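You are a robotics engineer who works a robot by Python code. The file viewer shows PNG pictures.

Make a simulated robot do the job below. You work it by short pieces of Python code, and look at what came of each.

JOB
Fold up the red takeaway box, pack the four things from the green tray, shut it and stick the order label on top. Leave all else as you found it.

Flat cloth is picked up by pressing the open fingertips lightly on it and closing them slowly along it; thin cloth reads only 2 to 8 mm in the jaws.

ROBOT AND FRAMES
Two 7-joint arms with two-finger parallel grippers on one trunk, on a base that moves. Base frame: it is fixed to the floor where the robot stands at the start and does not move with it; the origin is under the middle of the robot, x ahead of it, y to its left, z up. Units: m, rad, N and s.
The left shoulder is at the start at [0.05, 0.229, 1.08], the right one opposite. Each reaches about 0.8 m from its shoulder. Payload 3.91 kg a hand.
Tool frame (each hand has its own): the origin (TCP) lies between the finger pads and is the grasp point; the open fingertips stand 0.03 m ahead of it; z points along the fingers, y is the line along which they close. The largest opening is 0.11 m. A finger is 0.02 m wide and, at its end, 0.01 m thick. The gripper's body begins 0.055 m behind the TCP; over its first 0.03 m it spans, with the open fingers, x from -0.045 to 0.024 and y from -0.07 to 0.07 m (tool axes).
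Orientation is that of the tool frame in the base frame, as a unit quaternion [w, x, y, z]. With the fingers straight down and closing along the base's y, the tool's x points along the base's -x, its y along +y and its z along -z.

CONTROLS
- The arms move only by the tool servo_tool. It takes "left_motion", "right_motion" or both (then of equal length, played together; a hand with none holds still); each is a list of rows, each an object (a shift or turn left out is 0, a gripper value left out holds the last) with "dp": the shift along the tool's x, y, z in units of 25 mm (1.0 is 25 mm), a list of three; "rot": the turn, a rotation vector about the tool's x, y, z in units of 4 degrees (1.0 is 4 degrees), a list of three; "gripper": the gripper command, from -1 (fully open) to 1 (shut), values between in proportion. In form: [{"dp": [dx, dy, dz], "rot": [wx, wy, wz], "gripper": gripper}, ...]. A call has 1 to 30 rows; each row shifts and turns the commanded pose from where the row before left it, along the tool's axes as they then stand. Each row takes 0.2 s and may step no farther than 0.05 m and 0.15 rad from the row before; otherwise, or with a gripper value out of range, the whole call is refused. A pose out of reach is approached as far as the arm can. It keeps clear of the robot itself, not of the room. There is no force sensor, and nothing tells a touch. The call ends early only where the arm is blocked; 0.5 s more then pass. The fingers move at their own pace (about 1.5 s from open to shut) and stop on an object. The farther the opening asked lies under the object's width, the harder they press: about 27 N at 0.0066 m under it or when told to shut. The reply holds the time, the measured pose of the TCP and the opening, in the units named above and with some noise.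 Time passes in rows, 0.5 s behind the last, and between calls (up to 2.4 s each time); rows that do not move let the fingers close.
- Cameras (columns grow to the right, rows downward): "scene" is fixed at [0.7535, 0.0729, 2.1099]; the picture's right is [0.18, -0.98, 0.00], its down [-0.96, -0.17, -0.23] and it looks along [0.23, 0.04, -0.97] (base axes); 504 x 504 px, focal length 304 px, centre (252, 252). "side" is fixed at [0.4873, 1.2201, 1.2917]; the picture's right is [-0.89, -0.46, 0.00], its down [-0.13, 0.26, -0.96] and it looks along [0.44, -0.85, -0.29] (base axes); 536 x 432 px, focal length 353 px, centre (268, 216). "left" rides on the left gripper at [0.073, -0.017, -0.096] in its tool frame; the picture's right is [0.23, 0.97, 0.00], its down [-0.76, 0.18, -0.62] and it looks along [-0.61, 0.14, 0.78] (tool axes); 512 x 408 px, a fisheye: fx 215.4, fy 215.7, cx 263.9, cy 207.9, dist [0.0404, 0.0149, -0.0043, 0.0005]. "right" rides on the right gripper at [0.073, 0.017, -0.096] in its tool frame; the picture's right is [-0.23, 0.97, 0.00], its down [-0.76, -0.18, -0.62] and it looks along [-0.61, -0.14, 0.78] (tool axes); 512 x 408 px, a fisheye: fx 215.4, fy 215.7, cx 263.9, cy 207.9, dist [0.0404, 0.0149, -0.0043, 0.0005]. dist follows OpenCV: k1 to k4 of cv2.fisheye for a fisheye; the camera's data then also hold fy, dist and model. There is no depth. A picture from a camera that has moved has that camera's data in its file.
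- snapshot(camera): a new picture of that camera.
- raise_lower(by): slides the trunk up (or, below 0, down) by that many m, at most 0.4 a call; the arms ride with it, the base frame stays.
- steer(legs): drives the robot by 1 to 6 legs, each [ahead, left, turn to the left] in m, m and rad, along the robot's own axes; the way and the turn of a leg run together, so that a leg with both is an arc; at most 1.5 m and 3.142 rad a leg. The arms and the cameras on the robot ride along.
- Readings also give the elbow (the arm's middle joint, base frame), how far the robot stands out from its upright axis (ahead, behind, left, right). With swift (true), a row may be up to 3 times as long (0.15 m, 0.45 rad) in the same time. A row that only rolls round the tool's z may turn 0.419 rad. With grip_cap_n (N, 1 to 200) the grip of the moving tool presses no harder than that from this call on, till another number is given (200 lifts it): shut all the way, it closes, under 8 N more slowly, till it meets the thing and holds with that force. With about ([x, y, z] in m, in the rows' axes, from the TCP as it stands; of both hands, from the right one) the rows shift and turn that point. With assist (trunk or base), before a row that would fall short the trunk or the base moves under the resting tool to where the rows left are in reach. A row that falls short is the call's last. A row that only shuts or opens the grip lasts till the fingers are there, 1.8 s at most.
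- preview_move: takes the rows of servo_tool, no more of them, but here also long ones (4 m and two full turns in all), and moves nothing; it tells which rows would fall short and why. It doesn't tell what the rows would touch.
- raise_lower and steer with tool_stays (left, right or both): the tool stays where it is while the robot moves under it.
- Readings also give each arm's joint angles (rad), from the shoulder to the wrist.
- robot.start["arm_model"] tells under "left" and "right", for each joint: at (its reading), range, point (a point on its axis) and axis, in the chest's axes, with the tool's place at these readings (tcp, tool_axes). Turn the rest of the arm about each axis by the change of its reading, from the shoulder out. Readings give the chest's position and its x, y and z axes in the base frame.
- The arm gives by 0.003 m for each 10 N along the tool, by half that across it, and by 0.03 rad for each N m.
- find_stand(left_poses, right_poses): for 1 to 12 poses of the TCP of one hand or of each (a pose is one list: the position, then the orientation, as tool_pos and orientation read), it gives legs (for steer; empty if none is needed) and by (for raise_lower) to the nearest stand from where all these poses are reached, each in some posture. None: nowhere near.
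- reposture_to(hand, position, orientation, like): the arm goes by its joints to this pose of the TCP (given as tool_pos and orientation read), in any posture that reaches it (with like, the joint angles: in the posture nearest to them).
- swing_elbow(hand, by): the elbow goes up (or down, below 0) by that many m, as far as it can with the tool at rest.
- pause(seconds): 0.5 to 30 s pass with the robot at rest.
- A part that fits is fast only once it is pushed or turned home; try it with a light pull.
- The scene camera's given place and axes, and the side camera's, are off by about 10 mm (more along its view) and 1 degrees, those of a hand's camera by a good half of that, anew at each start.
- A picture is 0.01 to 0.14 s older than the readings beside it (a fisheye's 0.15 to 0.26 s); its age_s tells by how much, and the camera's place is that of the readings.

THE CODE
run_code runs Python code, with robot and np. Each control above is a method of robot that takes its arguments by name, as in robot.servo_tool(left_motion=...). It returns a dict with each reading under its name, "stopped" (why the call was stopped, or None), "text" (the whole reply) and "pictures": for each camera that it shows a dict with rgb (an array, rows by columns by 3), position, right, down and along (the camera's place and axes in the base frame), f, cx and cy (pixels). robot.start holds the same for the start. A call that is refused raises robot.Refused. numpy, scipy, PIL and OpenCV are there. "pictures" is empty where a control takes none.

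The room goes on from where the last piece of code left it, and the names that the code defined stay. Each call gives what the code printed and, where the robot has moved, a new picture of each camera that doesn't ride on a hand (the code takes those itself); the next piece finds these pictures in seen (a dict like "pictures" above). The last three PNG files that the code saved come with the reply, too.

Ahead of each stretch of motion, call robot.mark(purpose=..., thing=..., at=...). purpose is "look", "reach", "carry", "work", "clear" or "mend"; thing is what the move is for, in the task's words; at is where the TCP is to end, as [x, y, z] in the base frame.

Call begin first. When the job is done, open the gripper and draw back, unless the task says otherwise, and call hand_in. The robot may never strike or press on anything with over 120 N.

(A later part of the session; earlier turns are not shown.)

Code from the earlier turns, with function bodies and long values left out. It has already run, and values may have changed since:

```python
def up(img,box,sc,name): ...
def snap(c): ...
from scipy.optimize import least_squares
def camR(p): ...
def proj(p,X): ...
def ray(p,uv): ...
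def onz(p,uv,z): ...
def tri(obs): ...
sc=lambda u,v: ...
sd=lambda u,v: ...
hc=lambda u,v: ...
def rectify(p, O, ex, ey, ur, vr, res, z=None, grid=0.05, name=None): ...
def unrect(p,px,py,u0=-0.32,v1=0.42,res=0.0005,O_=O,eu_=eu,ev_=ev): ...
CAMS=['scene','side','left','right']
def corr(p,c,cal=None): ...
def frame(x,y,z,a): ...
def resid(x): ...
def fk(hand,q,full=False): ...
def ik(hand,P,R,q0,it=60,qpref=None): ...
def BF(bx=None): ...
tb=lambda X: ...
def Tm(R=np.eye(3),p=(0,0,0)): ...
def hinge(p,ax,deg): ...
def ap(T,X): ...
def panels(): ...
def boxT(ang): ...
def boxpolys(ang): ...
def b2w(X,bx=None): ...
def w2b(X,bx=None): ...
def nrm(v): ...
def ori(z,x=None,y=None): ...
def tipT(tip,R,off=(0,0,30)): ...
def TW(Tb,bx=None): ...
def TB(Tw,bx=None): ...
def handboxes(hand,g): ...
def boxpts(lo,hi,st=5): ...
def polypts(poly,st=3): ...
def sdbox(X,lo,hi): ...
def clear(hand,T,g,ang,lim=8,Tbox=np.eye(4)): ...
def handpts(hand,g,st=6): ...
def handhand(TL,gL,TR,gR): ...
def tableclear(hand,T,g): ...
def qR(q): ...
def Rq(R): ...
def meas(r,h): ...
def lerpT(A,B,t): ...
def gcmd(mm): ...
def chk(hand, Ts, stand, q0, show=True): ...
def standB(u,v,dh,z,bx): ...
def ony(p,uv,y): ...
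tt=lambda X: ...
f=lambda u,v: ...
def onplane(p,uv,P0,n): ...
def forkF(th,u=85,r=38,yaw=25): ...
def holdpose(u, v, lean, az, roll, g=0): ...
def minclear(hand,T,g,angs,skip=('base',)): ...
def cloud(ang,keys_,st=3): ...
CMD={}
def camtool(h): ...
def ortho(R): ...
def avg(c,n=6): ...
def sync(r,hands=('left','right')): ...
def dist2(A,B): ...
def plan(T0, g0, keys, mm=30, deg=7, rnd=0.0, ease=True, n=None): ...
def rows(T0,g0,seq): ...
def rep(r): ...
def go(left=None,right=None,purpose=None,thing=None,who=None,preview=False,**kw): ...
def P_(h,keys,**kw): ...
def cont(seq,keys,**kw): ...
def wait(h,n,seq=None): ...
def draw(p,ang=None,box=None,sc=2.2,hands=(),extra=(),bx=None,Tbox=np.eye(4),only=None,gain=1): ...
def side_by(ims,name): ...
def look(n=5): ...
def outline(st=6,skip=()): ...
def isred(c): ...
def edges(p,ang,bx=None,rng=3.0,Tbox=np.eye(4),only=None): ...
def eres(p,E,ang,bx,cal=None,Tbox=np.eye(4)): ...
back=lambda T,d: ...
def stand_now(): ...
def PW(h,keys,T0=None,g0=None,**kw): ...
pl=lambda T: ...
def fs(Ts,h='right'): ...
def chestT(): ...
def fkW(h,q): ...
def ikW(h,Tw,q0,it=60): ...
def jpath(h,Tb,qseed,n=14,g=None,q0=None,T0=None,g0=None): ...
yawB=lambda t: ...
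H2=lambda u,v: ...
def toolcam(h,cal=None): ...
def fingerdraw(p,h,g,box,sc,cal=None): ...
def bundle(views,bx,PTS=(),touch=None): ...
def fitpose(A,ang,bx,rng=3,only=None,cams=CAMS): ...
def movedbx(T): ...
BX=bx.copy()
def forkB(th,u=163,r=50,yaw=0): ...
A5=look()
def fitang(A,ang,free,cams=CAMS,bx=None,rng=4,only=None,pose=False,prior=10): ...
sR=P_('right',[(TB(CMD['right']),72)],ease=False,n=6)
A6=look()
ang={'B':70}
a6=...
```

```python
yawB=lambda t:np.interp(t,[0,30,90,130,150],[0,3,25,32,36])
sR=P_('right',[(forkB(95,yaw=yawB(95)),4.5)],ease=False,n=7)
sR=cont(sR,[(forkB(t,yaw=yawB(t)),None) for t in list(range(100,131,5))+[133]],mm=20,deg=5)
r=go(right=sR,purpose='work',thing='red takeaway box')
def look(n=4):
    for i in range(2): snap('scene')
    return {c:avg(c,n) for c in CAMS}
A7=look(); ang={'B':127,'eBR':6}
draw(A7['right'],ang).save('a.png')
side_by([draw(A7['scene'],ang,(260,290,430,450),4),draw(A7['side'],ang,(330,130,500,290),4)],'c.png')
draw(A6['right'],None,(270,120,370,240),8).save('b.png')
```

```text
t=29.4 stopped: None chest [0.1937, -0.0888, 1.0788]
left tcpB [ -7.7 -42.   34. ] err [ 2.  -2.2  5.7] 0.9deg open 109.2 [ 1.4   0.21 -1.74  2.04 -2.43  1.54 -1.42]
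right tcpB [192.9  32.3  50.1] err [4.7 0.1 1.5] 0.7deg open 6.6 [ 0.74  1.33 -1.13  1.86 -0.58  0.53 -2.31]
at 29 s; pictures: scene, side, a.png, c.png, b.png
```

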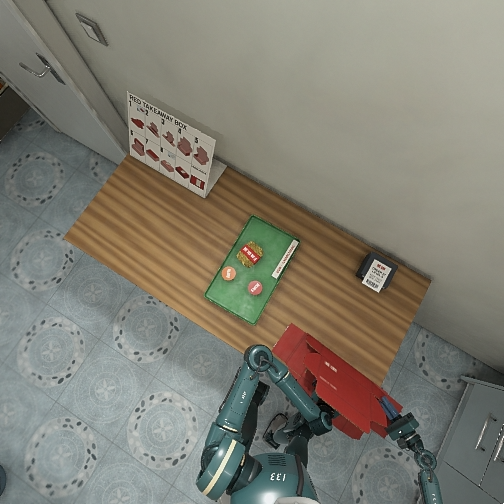

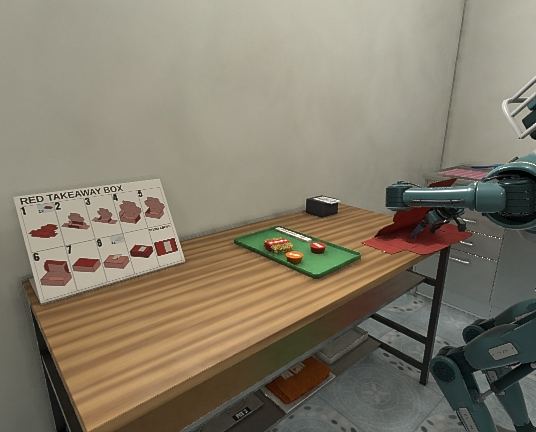

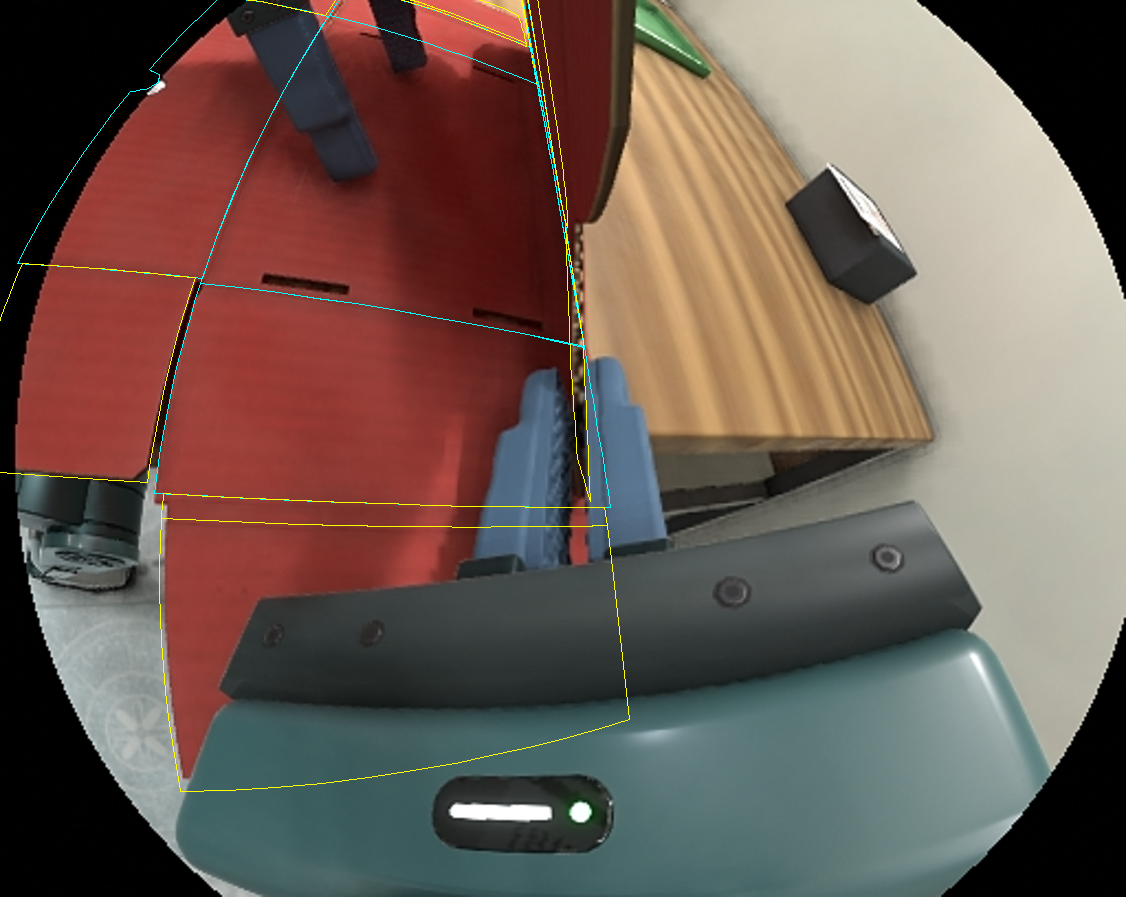

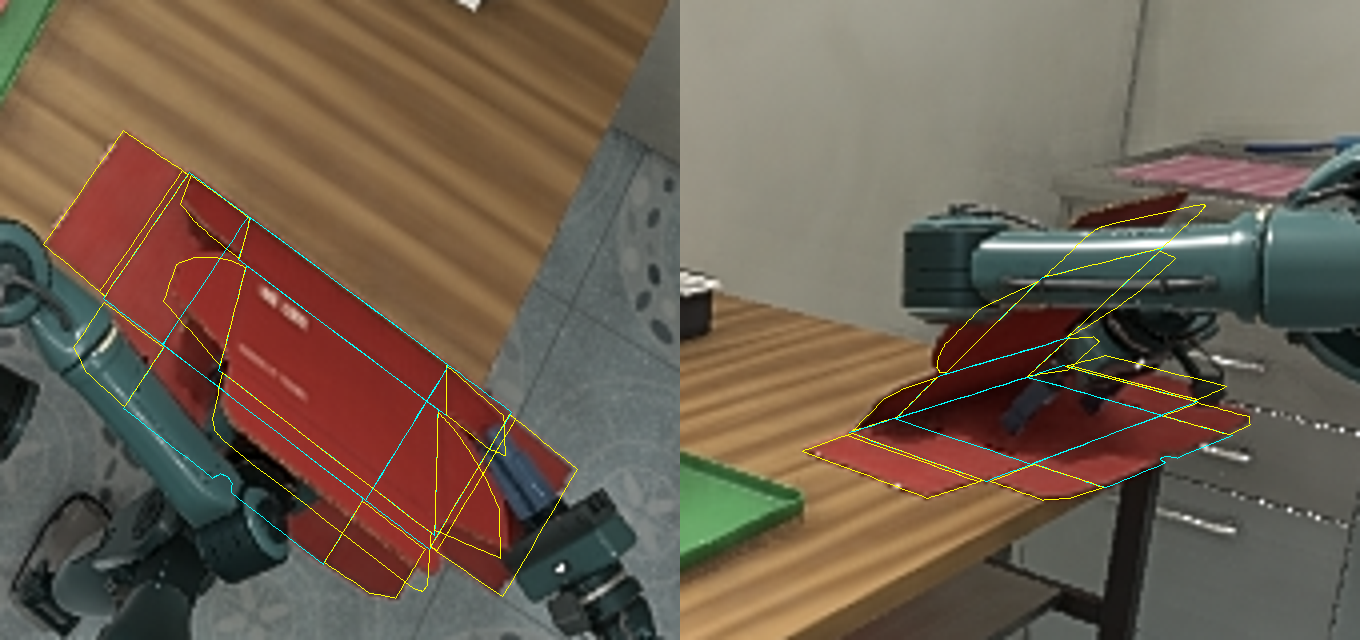

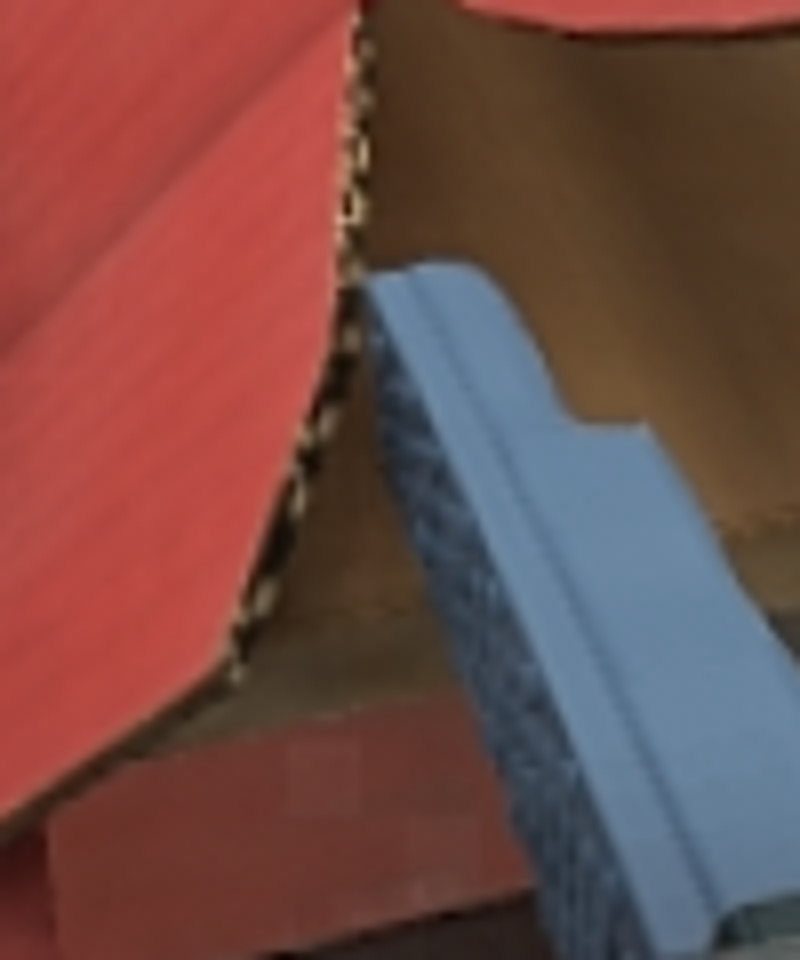

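```python
a7=fitang(A7,{'B':122,'eBR':6},['B','lid','tuck'],cams=['side'],only=['lid','tuck','dL','dR','eBL'],rng=4)
ang={'B':122,'eBR':10}
draw(A7['left'],ang,gain=1.6).save('a.png')
side_by([draw(A7['scene'],ang,(260,290,430,450),4,gain=1.3),draw(A7['side'],ang,(350,160,480,270),5,gain=1.4)],'c.png')
draw(A7['right'],ang,(180,0,330,270),4,gain=1.5).save('b.png')
```

```text
fit [12] rms 0.28 {'B': 121.9, 'eBR': 6, 'lid': 0.6, 'tuck': 5.9}
at 29 s; pictures: a.png, c.png, b.png
```

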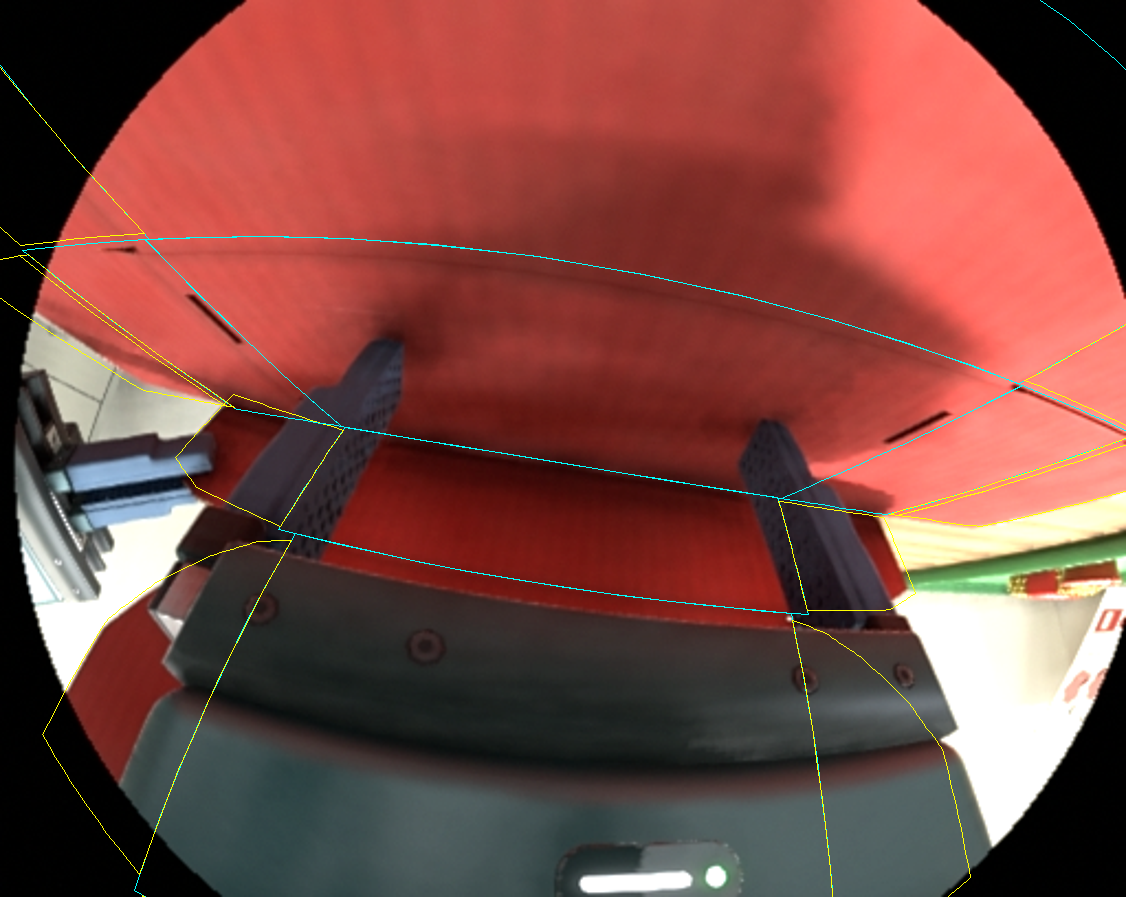

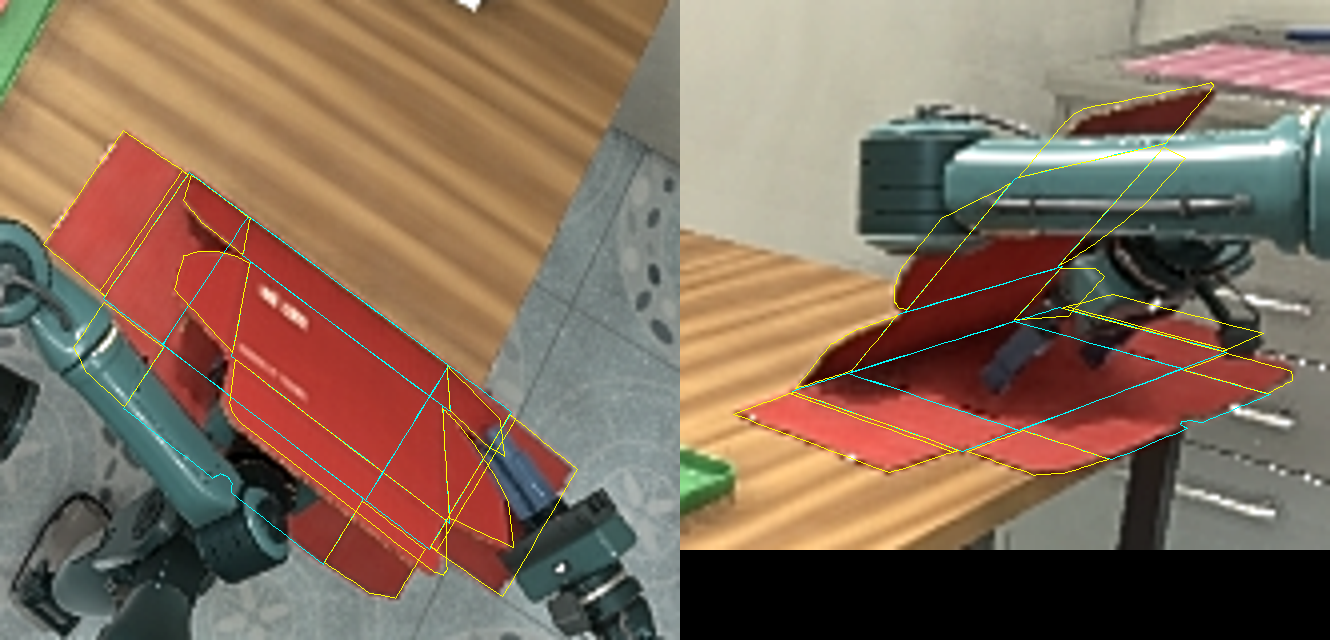

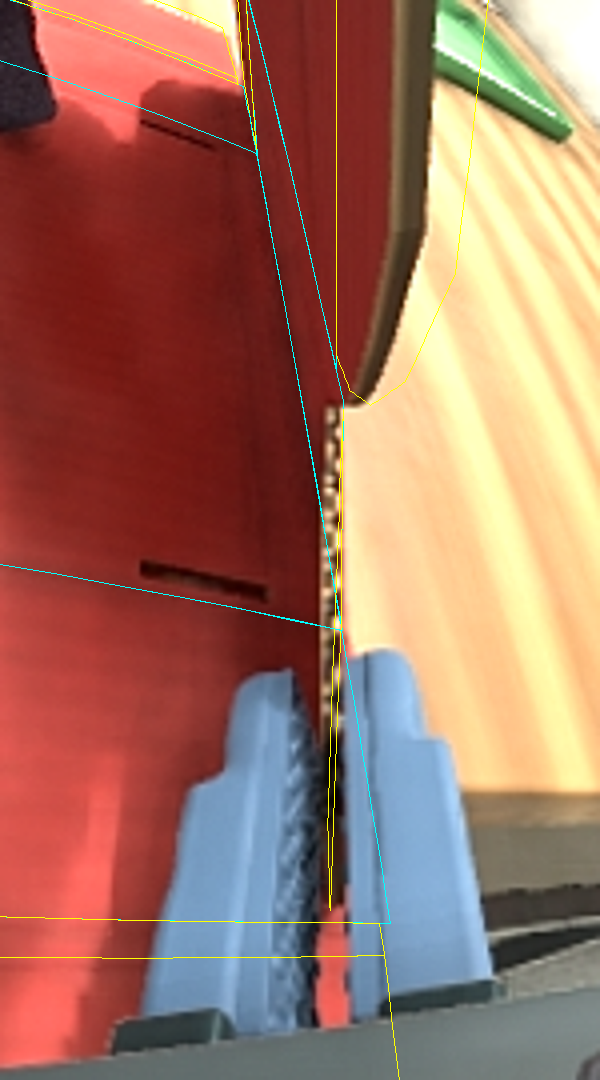

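```python
sR=P_('right',[(forkB(t,u=161,yaw=yawB(t)),g) for t,g in ((128,12),(120,16),(110,22),(100,30),(92,40))],mm=20,deg=5)
r=go(right=sR,purpose='work',thing='red takeaway box')
A8=look(); ang={'B':80,'eBR':6}
draw(A8['right'],ang).save('a.png')
side_by([draw(A8['scene'],ang,(260,290,430,450),4),draw(A8['side'],ang,(330,130,500,290),4)],'c.png')
```

```text
t=32.2 stopped: None chest [0.1943, -0.0885, 1.0806]
left tcpB [ -7.9 -41.4  31.5] err [ 1.8 -1.6  3.2] 0.4deg open 109.6 [ 1.4   0.2  -1.74  2.03 -2.43  1.54 -1.42]
right tcpB [187.5  72.8  62.6] err [-0.6 -2.4 -0.2] 0.4deg open 39.9 [ 1.06  1.07 -1.27  1.42 -0.61  1.11 -1.61]
at 32 s; pictures: scene, side, a.png, c.png
```

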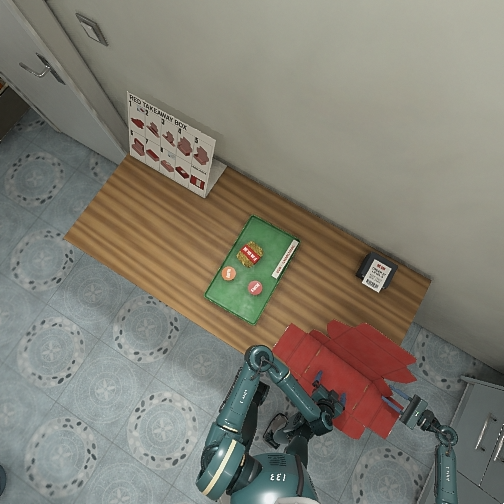

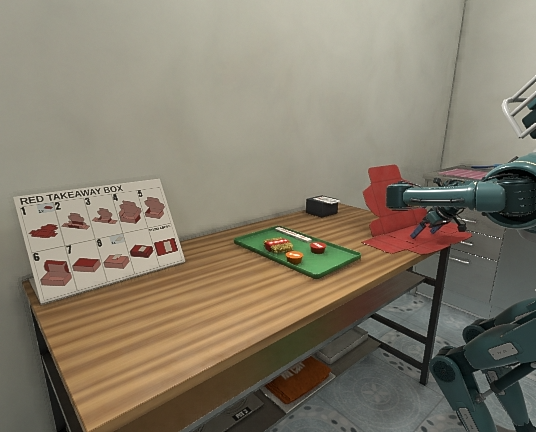

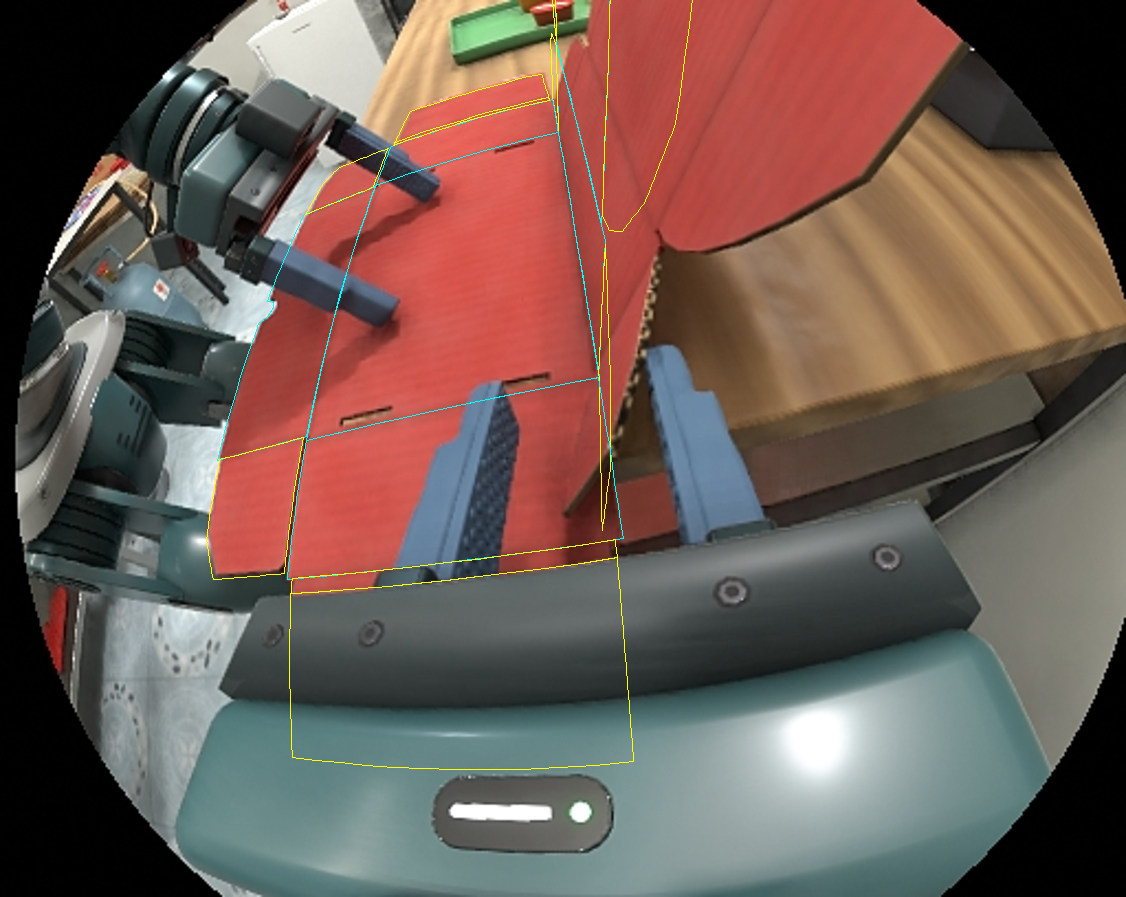

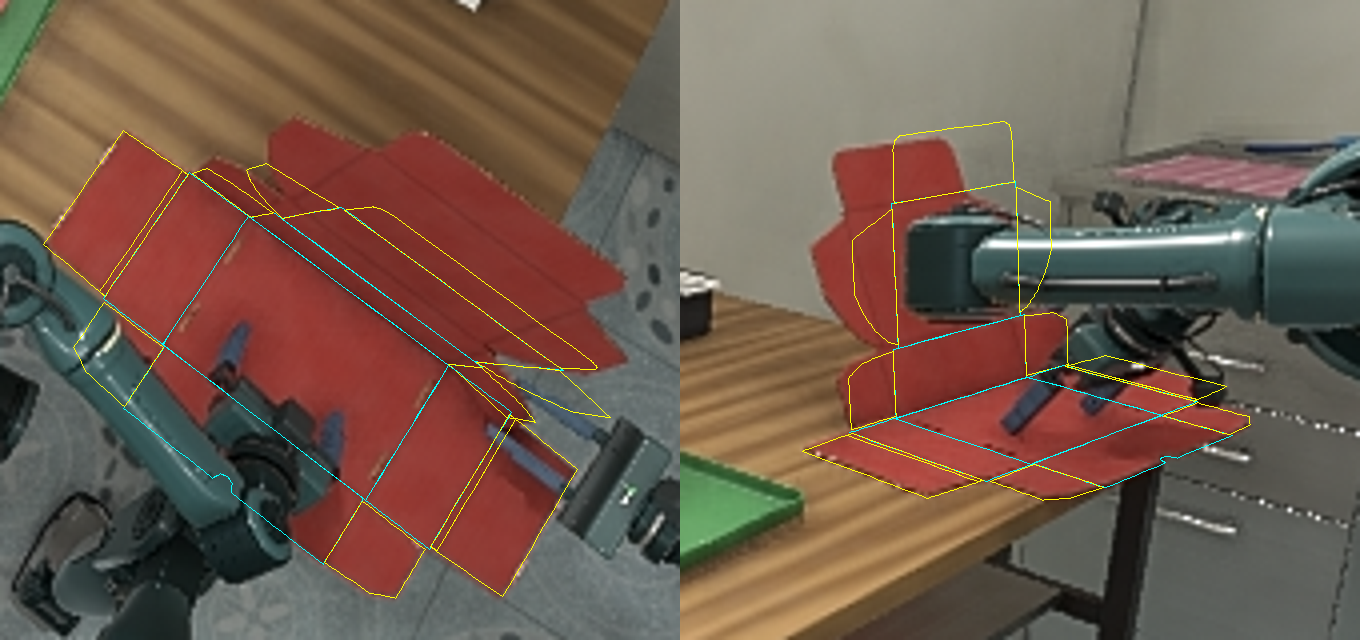

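```python
a8=fitang(A8,{'B':65,'eBR':19},['B','lid','eBR'],cams=['side','right','scene'],only=['lid','tuck','dL','dR','eBL','eBR'],rng=4)
for t in (75,60): print(clear('right',forkB(t,u=163,yaw=yawB(t)+4),56,{'B':50,'eBR':10},lim=15),tableclear('right',forkB(t,u=163,yaw=yawB(t)+4),56))
sR=P_('right',[(forkB(t,u=163,yaw=yawB(t)+y),g) for t,g,y in ((80,46,2),(70,52,4),(60,56,6))],mm=20,deg=4.5)
r=go(right=sR,purpose='work',thing='red takeaway box')
A9=look(); ang={'B':50,'eBR':10}
draw(A9['right'],ang).save('a.png')
side_by([draw(A9['scene'],ang,(260,290,430,450),4),draw(A9['side'],ang,(330,130,500,290),4)],'c.png')
```

```text
fit [102, 19, 125] rms 0.88 {'B': 65.3, 'eBR': 19.5, 'lid': -1.9} 
{'eBR': 'f+:8'} 33.3
{} 21.0
t=34.7 stopped: None chest [0.1943, -0.0884, 1.0806]
left tcpB [ -7.9 -41.4  31.5] err [ 1.8 -1.6  3.2] 0.4deg open 109.6 [ 1.4   0.2  -1.74  2.03 -2.43  1.54 -1.42]
right tcpB [192.  106.9  51.4] err [ 0.9 -0.6 -0.6] 0.2deg open 55.7 [ 1.13  0.8  -1.33  0.92 -0.49  1.51 -1.26]
at 35 s; pictures: scene, side, a.png, c.png
```

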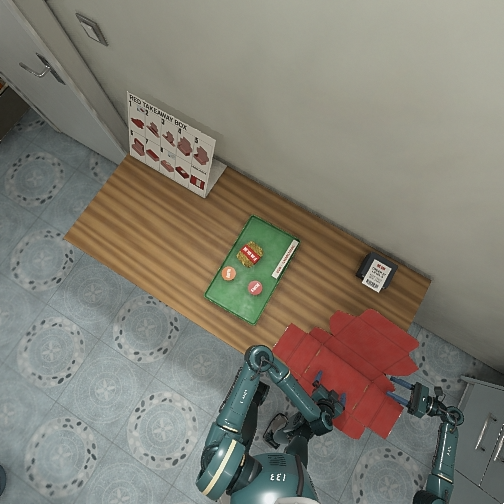

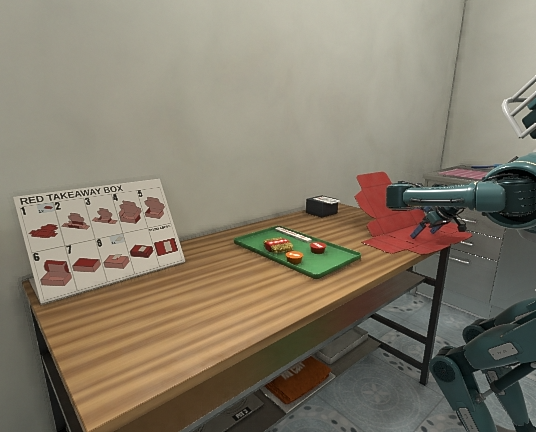

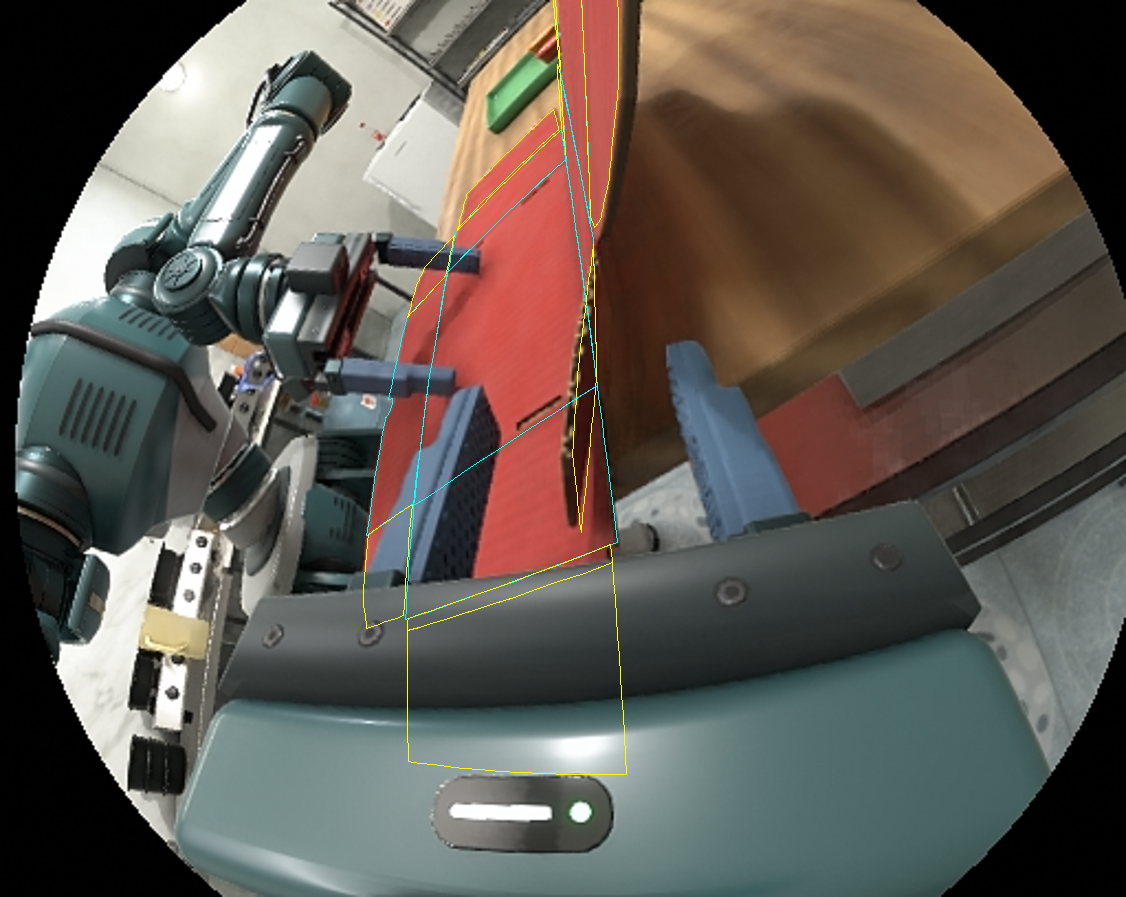

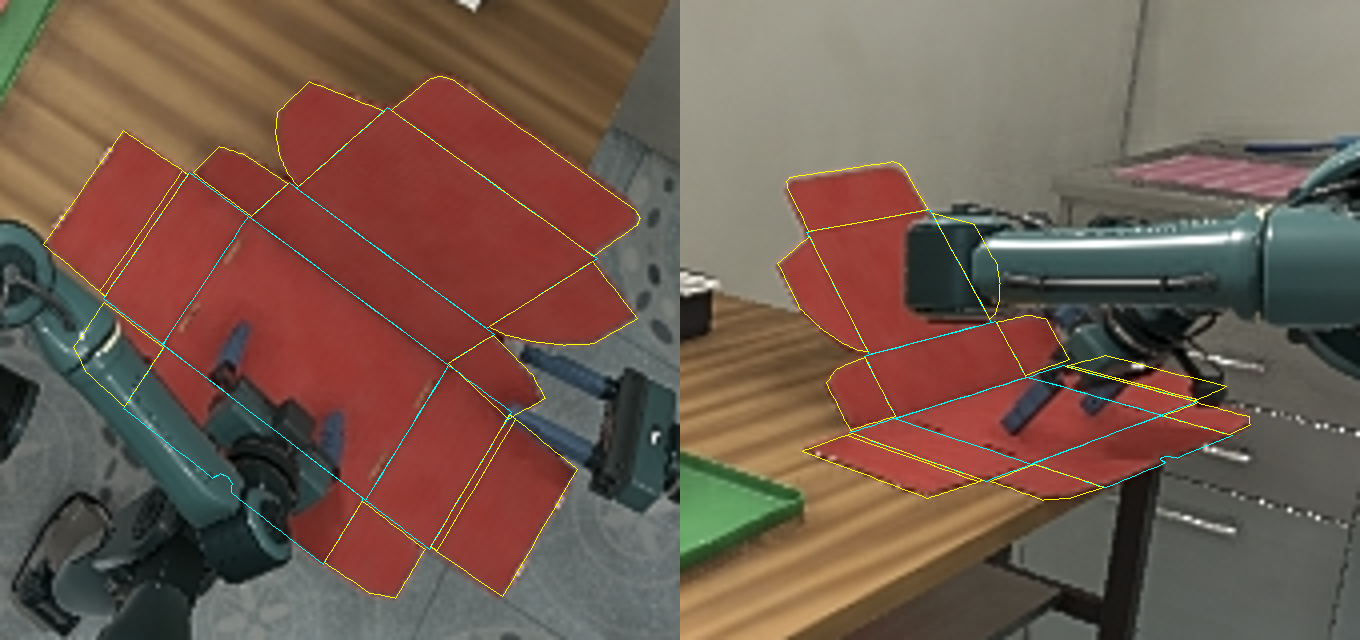

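```python
a9=fitang(A9,{'B':50,'eBR':13},['B','lid','eBR'],cams=['side','right','scene'],only=['lid','tuck','dL','dR','eBL','eBR'],rng=3)
def forkE(th,ph,u=163,r=45,yaw=25):
    R=ori((-np.cos(np.radians(yaw)),-np.sin(np.radians(yaw)),0),y=(0,0,-1))
    return hinge((0,77.1,0),(1,0,0),th)@hinge((118.3,0,0),(0,-1,0),ph)@tipT((u,77.1+r,-0.8),R)
TLn=TB(CMD['left'])
for ph in (13,40,70,100,130,150):
    T=forkE(55,ph,yaw=22); print(ph,np.round(T[:3,2],2),clear('right',T,10,{'B':55,'eBR':ph},lim=25),clear('right',T,70,{'B':55,'eBR':ph-20},lim=12),handhand(TLn,110,T,10))
sR=P_('right',[(forkE(53,13,yaw=22),24),(forkE(54,20,yaw=22),9)]+[(forkE(55,p,yaw=22),None) for p in range(30,151,10)],mm=20,deg=7)
r=go(right=sR,preview=True)
```

```text
fit [96, 20, 123] rms 0.76 {'B': 50.8, 'eBR': 11.0, 'lid': -2.8} 
13 [-0.9  -0.04 -0.43] {'eBR': 'f-:4'} {'eBR': 'f+:11'} 148
40 [-0.71  0.27 -0.65] {'eBR': 'f-:4'} {'eBR': 'f+:11'} 130
70 [-0.32  0.5  -0.81] {'eBR': 'f-:4'} {'eBR': 'f+:11'} 77
100 [ 0.16  0.53 -0.83] {'eBR': 'f-:4'} {'eBR': 'f+:11'} 43
130 [ 0.6   0.37 -0.71] {'B': 'f-:22', 'eBR': 'f-:4'} {'B': 'f-:3', 'eBR': 'f+:11'} 34
150 [ 0.8   0.16 -0.57] {'B': 'body:4', 'lid': 'body:0', 'eBR': 'f-:4'} {'B': 'F-:-7', 'lid': 'F-:-0', 'eBR': 'f+:11'} 51
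24 rows; every row is in reach
at 35 s; pictures: scene, side
```

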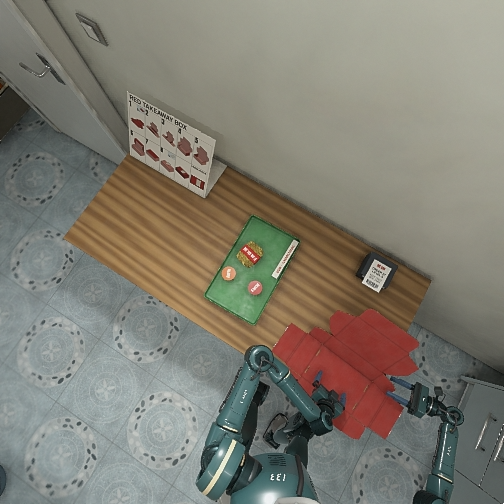

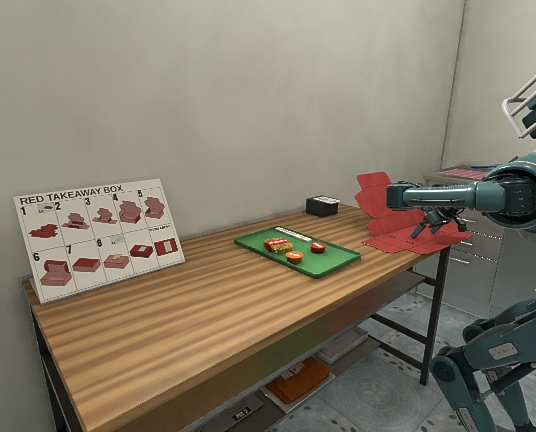

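```python
sR=P_('right',[(forkE(52,12,yaw=20),14)],n=5)
sR=cont(sR,[(forkE(52,12,yaw=20),0)],n=3,ease=False)
sR=cont(sR,[(forkE(52,p,yaw=22),None) for p in range(20,101,10)],mm=20,deg=7)
r=go(right=sR,purpose='work',thing='red takeaway box',grip_cap_n=5)
A10=look(2); draw(A10['right'],{'B':52,'eBR':100}).save('a.png')
r=go(right=P_('right',[(forkE(52,90,yaw=22),76)],n=7))
A11=look(); ang={'B':51,'eBR':65}
draw(A11['right'],ang).save('b.png')
side_by([draw(A11['scene'],ang,(260,290,430,450),4),draw(A11['side'],ang,(330,130,500,290),4)],'c.png')
```

```text
t=42.0 stopped: None chest [0.1942, -0.0878, 1.0835]
left tcpB [ -7.5 -41.1  31.4] err [ 2.2 -1.3  3.1] 0.5deg open 109.8 [ 1.4   0.2  -1.75  2.03 -2.43  1.54 -1.42]
right tcpB [106.6  52.7  86.9] err [ 0.1 -2.6 -1.5] 0.5deg open 2.7 [ 1.72  0.66 -1.84  2.02 -2.09  1.47  1.61]
t=44.4 stopped: None chest [0.1943, -0.0878, 1.0835]
left tcpB [ -7.5 -41.1  31.4] err [ 2.2 -1.3  3.1] 0.5deg open 109.8 [ 1.4   0.2  -1.75  2.03 -2.43  1.54 -1.42]
right tcpB [118.9  52.8  88.4] err [-0.2 -1.8 -0.6] 0.4deg open 75.7 [ 1.7   0.81 -1.82  2.08 -2.1   1.3   1.45]
at 44 s; pictures: scene, side, a.png, b.png, c.png
```

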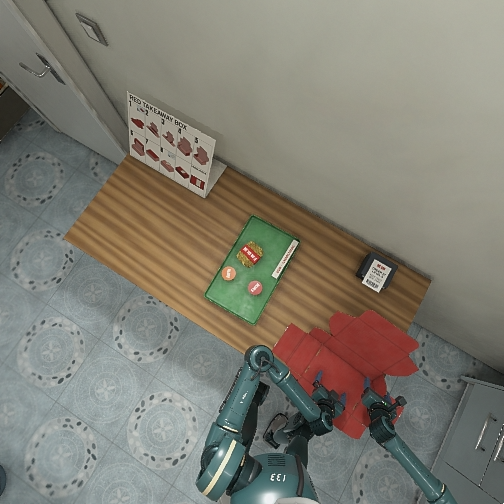

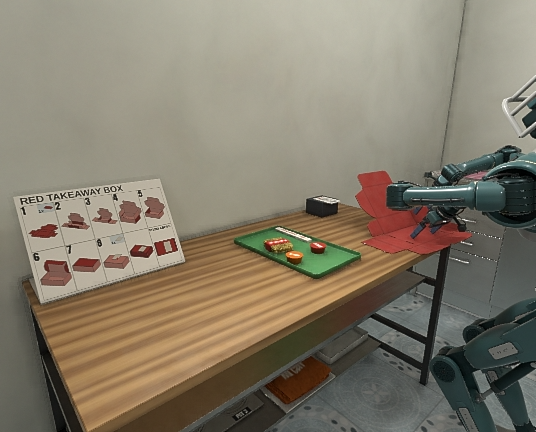

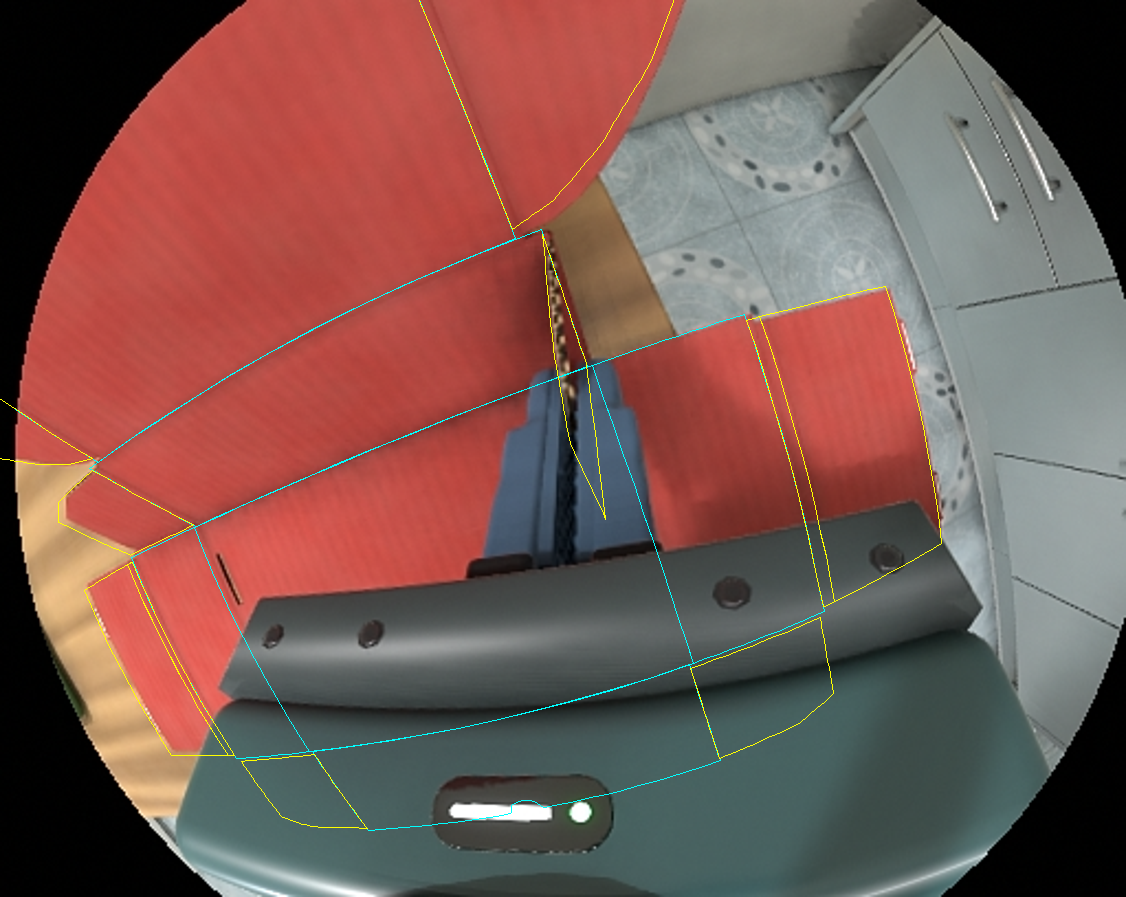

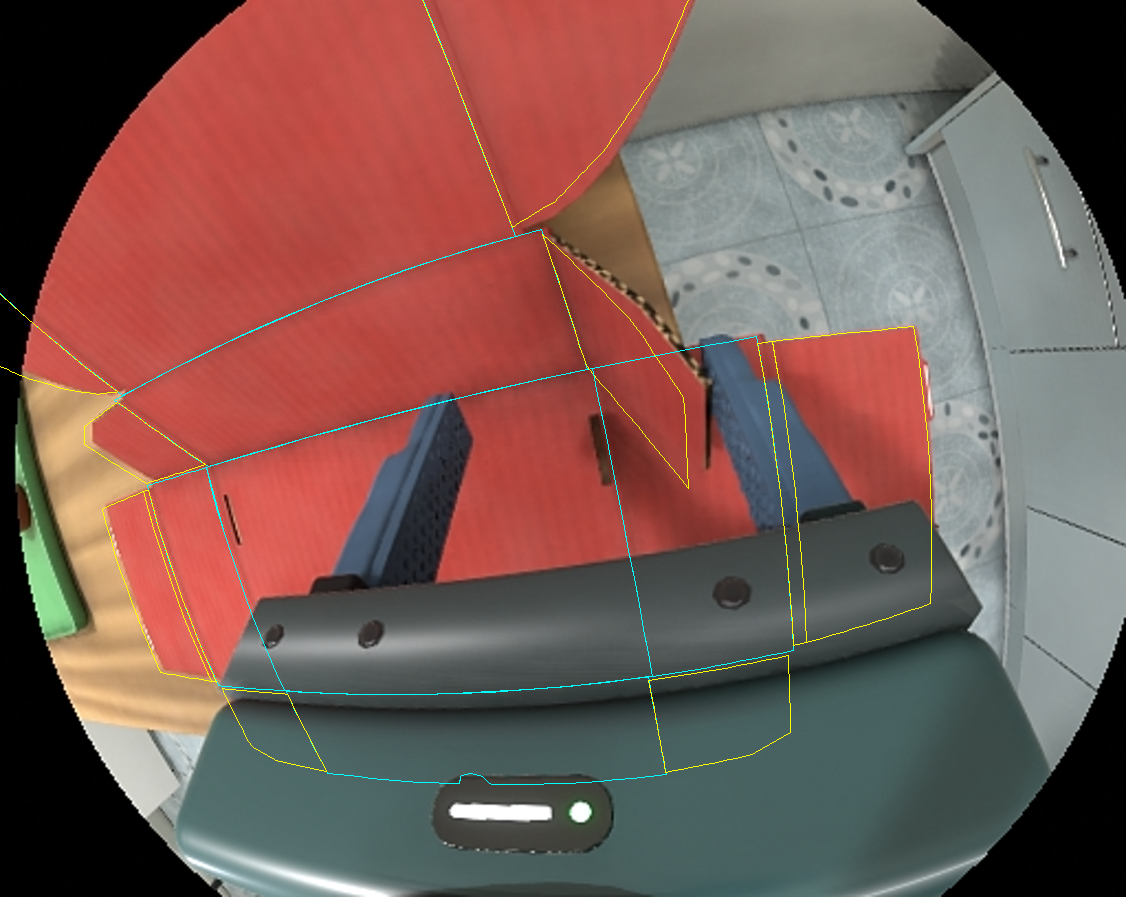

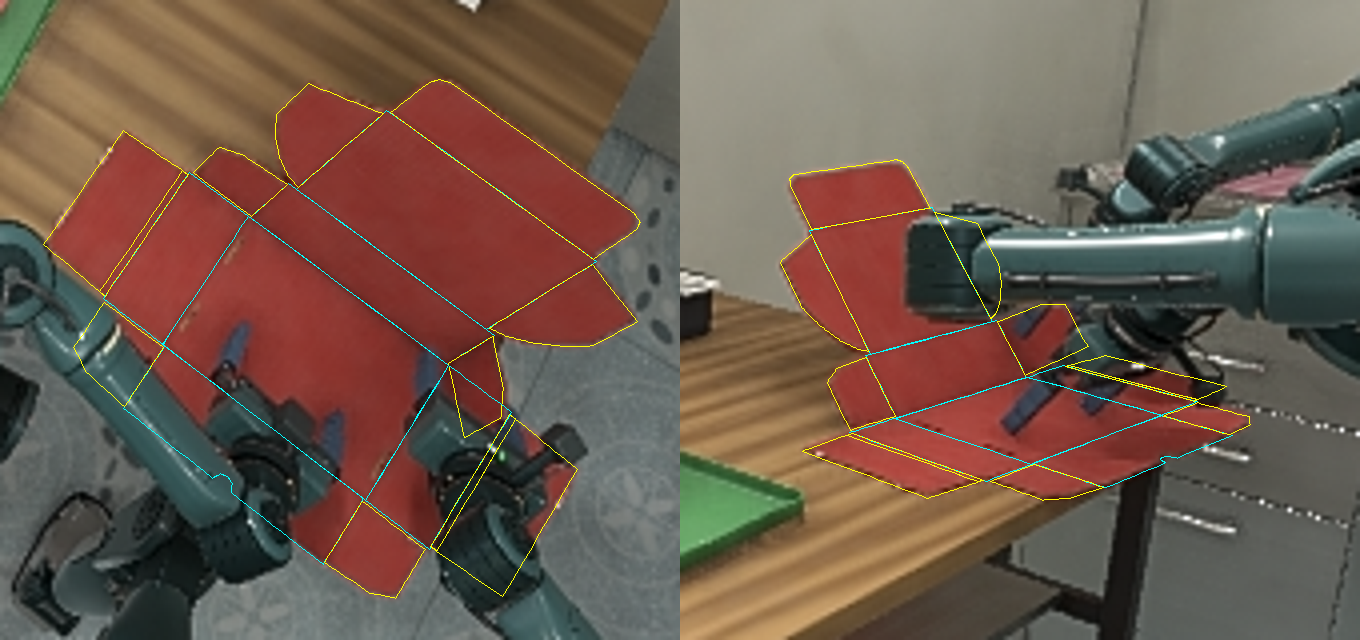

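```python
r=go(right=P_('right',[(TB(CMD['right']),110)],n=3,ease=False))
A12=look(); 
def picks(p,pts,ang,free,bx=None):
    q=corr(p,p['name'])
    def f(x):
        a_=dict(ang); a_.update(zip(free,x)); BT=boxT(a_)
        return np.concatenate([proj(q,b2w(ap(BT[k],np.array(X,float)),bx))[0]-uv for k,X,uv in pts])
    S=least_squares(f,[ang[k] for k in free]); print(dict(zip(free,np.round(S.x,1))),np.round(S.fun,1))
picks(A11['right'],[('eBR',(190.7,132.8,0),H2(706,384)),('eBR',(190.7,79.5,0),H2(706,467))],{'B':51,'eBR':58},['B','eBR'])
draw(A12['right'],{'B':51,'eBR':52},(200,80,400,260),5).save('b.png')
```

```text
t=45.8 stopped: None chest [0.1943, -0.0878, 1.0835]
left tcpB [ -7.5 -41.1  31.4] err [ 2.2 -1.3  3.1] 0.5deg open 109.8 [ 1.4   0.2  -1.75  2.03 -2.43  1.54 -1.42]
right tcpB [119.6  51.9  87.1] err [ 0.5 -2.7 -1.9] 0.2deg open 110.1 [ 1.7   0.81 -1.82  2.08 -2.1   1.29  1.44]
{'B': np.float64(51.3), 'eBR': np.float64(58.3)} [ 1.2 -1.1  0.2  3.5]
at 46 s; pictures: scene, side, b.png
```

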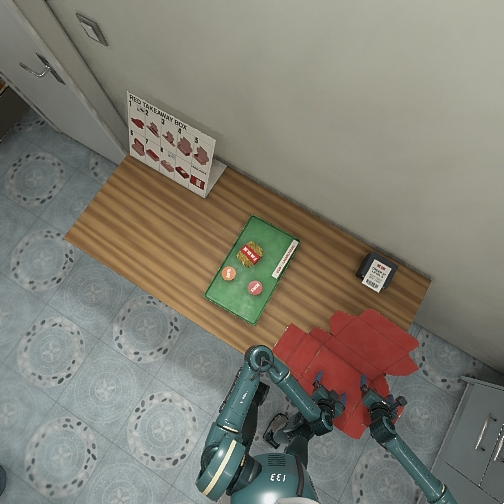

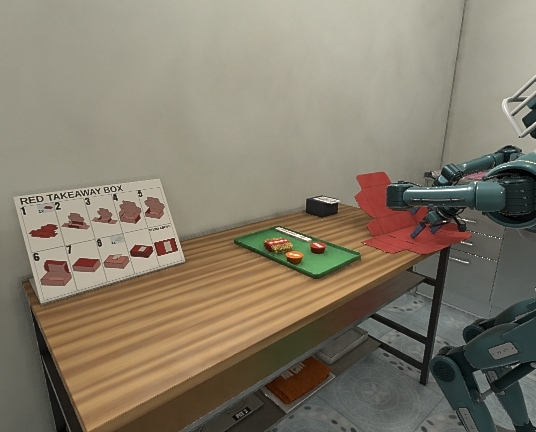

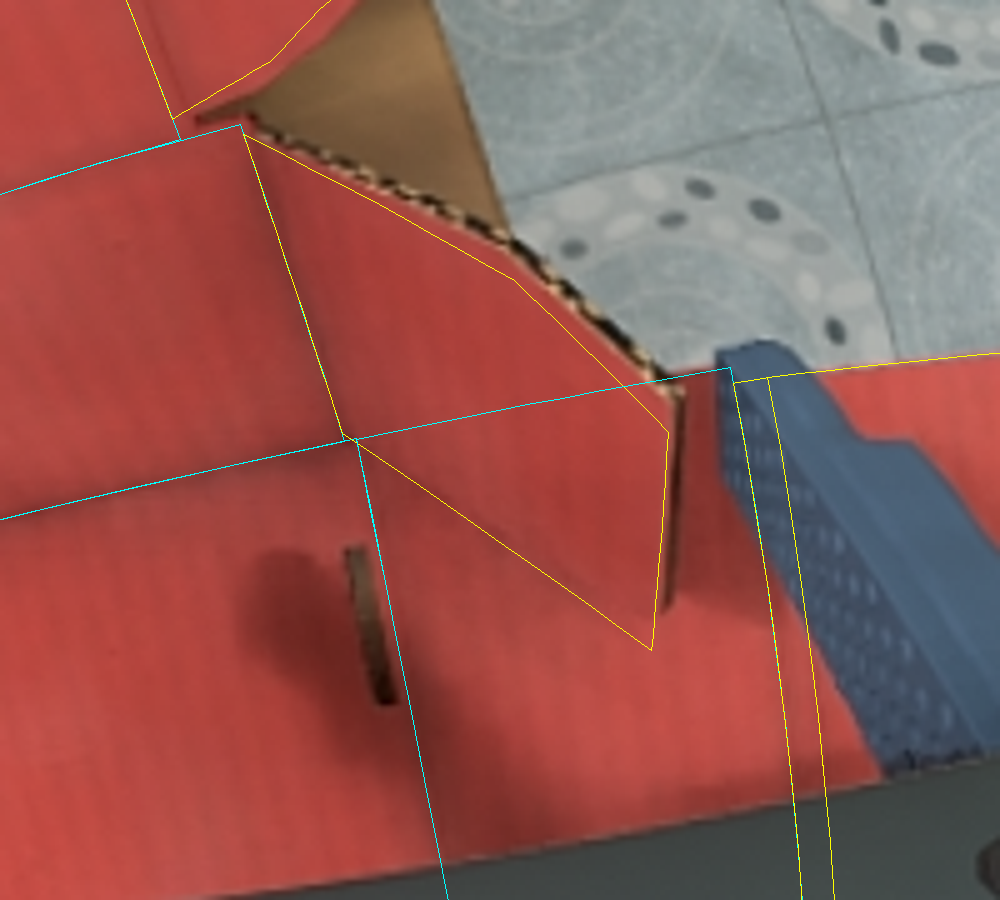

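```python
picks(A6['right'],[('eBR',(190.7,132.8,0),H2(660,448)),('eBR',(190.7,79.5,0),H2(571,505)),('B',(118,149,0),H2(694,252))],{'B':53,'eBR':15},['B','eBR'])
picks(A8['right'],[('eBR',(190.7,132.8,0),H2(610,456)),('eBR',(190.7,79.5,0),H2(565,513)),('B',(118,149,0),H2(655,250))],{'B':63,'eBR':15},['B','eBR'])
picks(A12['right'],[('eBR',(190.7,132.8,0),(200+676/5-.5,80+398/5-.5)),('eBR',(190.7,79.5,0),(200+663/5-.5,80+610/5-.5))],{'B':51,'eBR':50},['B','eBR'])
def sqz(th,u,g,r=40,yaw=12,rear=-3.5):
    R=ori((-np.cos(np.radians(yaw)),-np.sin(np.radians(yaw)),0),y=(0,0,-1))
    return hinge((0,77.1,0),(1,0,0),th)@tipT((u,77.1+r,rear+g/2),R)
for u,g,ph in ((180,60,50),(150,56,57),(118,52,92),(86,50,126),(86,25,148),(86,8,172)):
    T=sqz(60,u,g); print(u,g,clear('right',T,g,{'B':60,'eBR':ph},lim=12),tableclear('right',T,g),handhand(TLn,110,T,g))
c0=TB(CMD['right'])
k1=forkE(52,60,u=200,r=50,yaw=22); k2=sqz(50,192,76,r=48,yaw=20,rear=-14)
sR=P_('right',[(k1,100),(k2,76),(sqz(50,150,62,r=44,yaw=15,rear=-10),62),(sqz(55,112,54,rear=-6),54),(sqz(60,86,50),50)],mm=20,deg=7.5,rnd=0.8)
for T,g in sR: print(np.round(TB(T)[:3,3]),round(g),clear('right',TB(T),g,{'B':49,'eBR':50},lim=8),tableclear('right',TB(T),g))
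r=go(right=cont(sR,[(sqz(60,86,8),8)]),preview=True)
```

```text
{'B': np.float64(53.7), 'eBR': np.float64(14.7)} [ 1.  -2.4 -0.8  2.7 -1.3  1. ]
{'B': np.float64(66.1), 'eBR': np.float64(17.5)} [-0.3 -2.2  0.3  3.9  0.9 -2.9]
{'B': np.float64(49.2), 'eBR': np.float64(49.0)} [ 1.5 -1.3  0.7  3.6]
180 60 {} 32.7 143
150 56 {'eBR': 'f-:-5'} 20.9 121
118 52 {'B': 'f+:3', 'eBR': 'f-:-0'} 20.9 100
86 50 {'B': 'f+:4', 'eBR': 'f-:0', 'dR': 'cam:7'} 20.9 85
86 25 {'B': 'f+:3', 'eBR': 'f-:1', 'dR': 'cam:7'} 20.9 98
86 8 {'B': 'f+:3', 'eBR': 'f-:-0', 'dR': 'cam:7'} 20.9 109
[125.  53.  91.] 109 {} 62.0
[137.  50.  95.] 107 {} 64.6
[150.  46.  99.] 104 {} 68.7
[164.  43. 103.] 102 {} 73.4
[174.  43. 104.] 99 {} 74.1
[181.  49.  99.] 96 {} 69.1
[187.  56.  93.] 93 {} 63.2
[193.  63.  88.] 90 {} 58.1
[198.  70.  82.] 87 {} 53.7
[204.  77.  76.] 84 {} 50.1
[210.  84.  70.] 81 {} 46.7
[216.  91.  65.] 78 {} 44.2
[213.  95.  60.] 75 {} 36.6
[197.  95.  56.] 68 {'eBR': 'f-:2'} 21.8
[177.  93.  53.] 62 {'eBR': 'f-:-2'} 15.5
[158.  90.  51.] 58 {'eBR': 'F-:-3'} 16.2
[139.  86.  50.] 54 {'B': 'f+:-0', 'eBR': 'F-:-3'} 17.8
[123.  83.  51.] 51 {'B': 'f+:-4', 'eBR': 'f+:-3'} 19.8
[115.  82.  51.] 50 {'B': 'F+:-6', 'eBR': 'F+:-6'} 20.9
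24 rows; every row is in reach
at 46 s; pictures: scene, side
```

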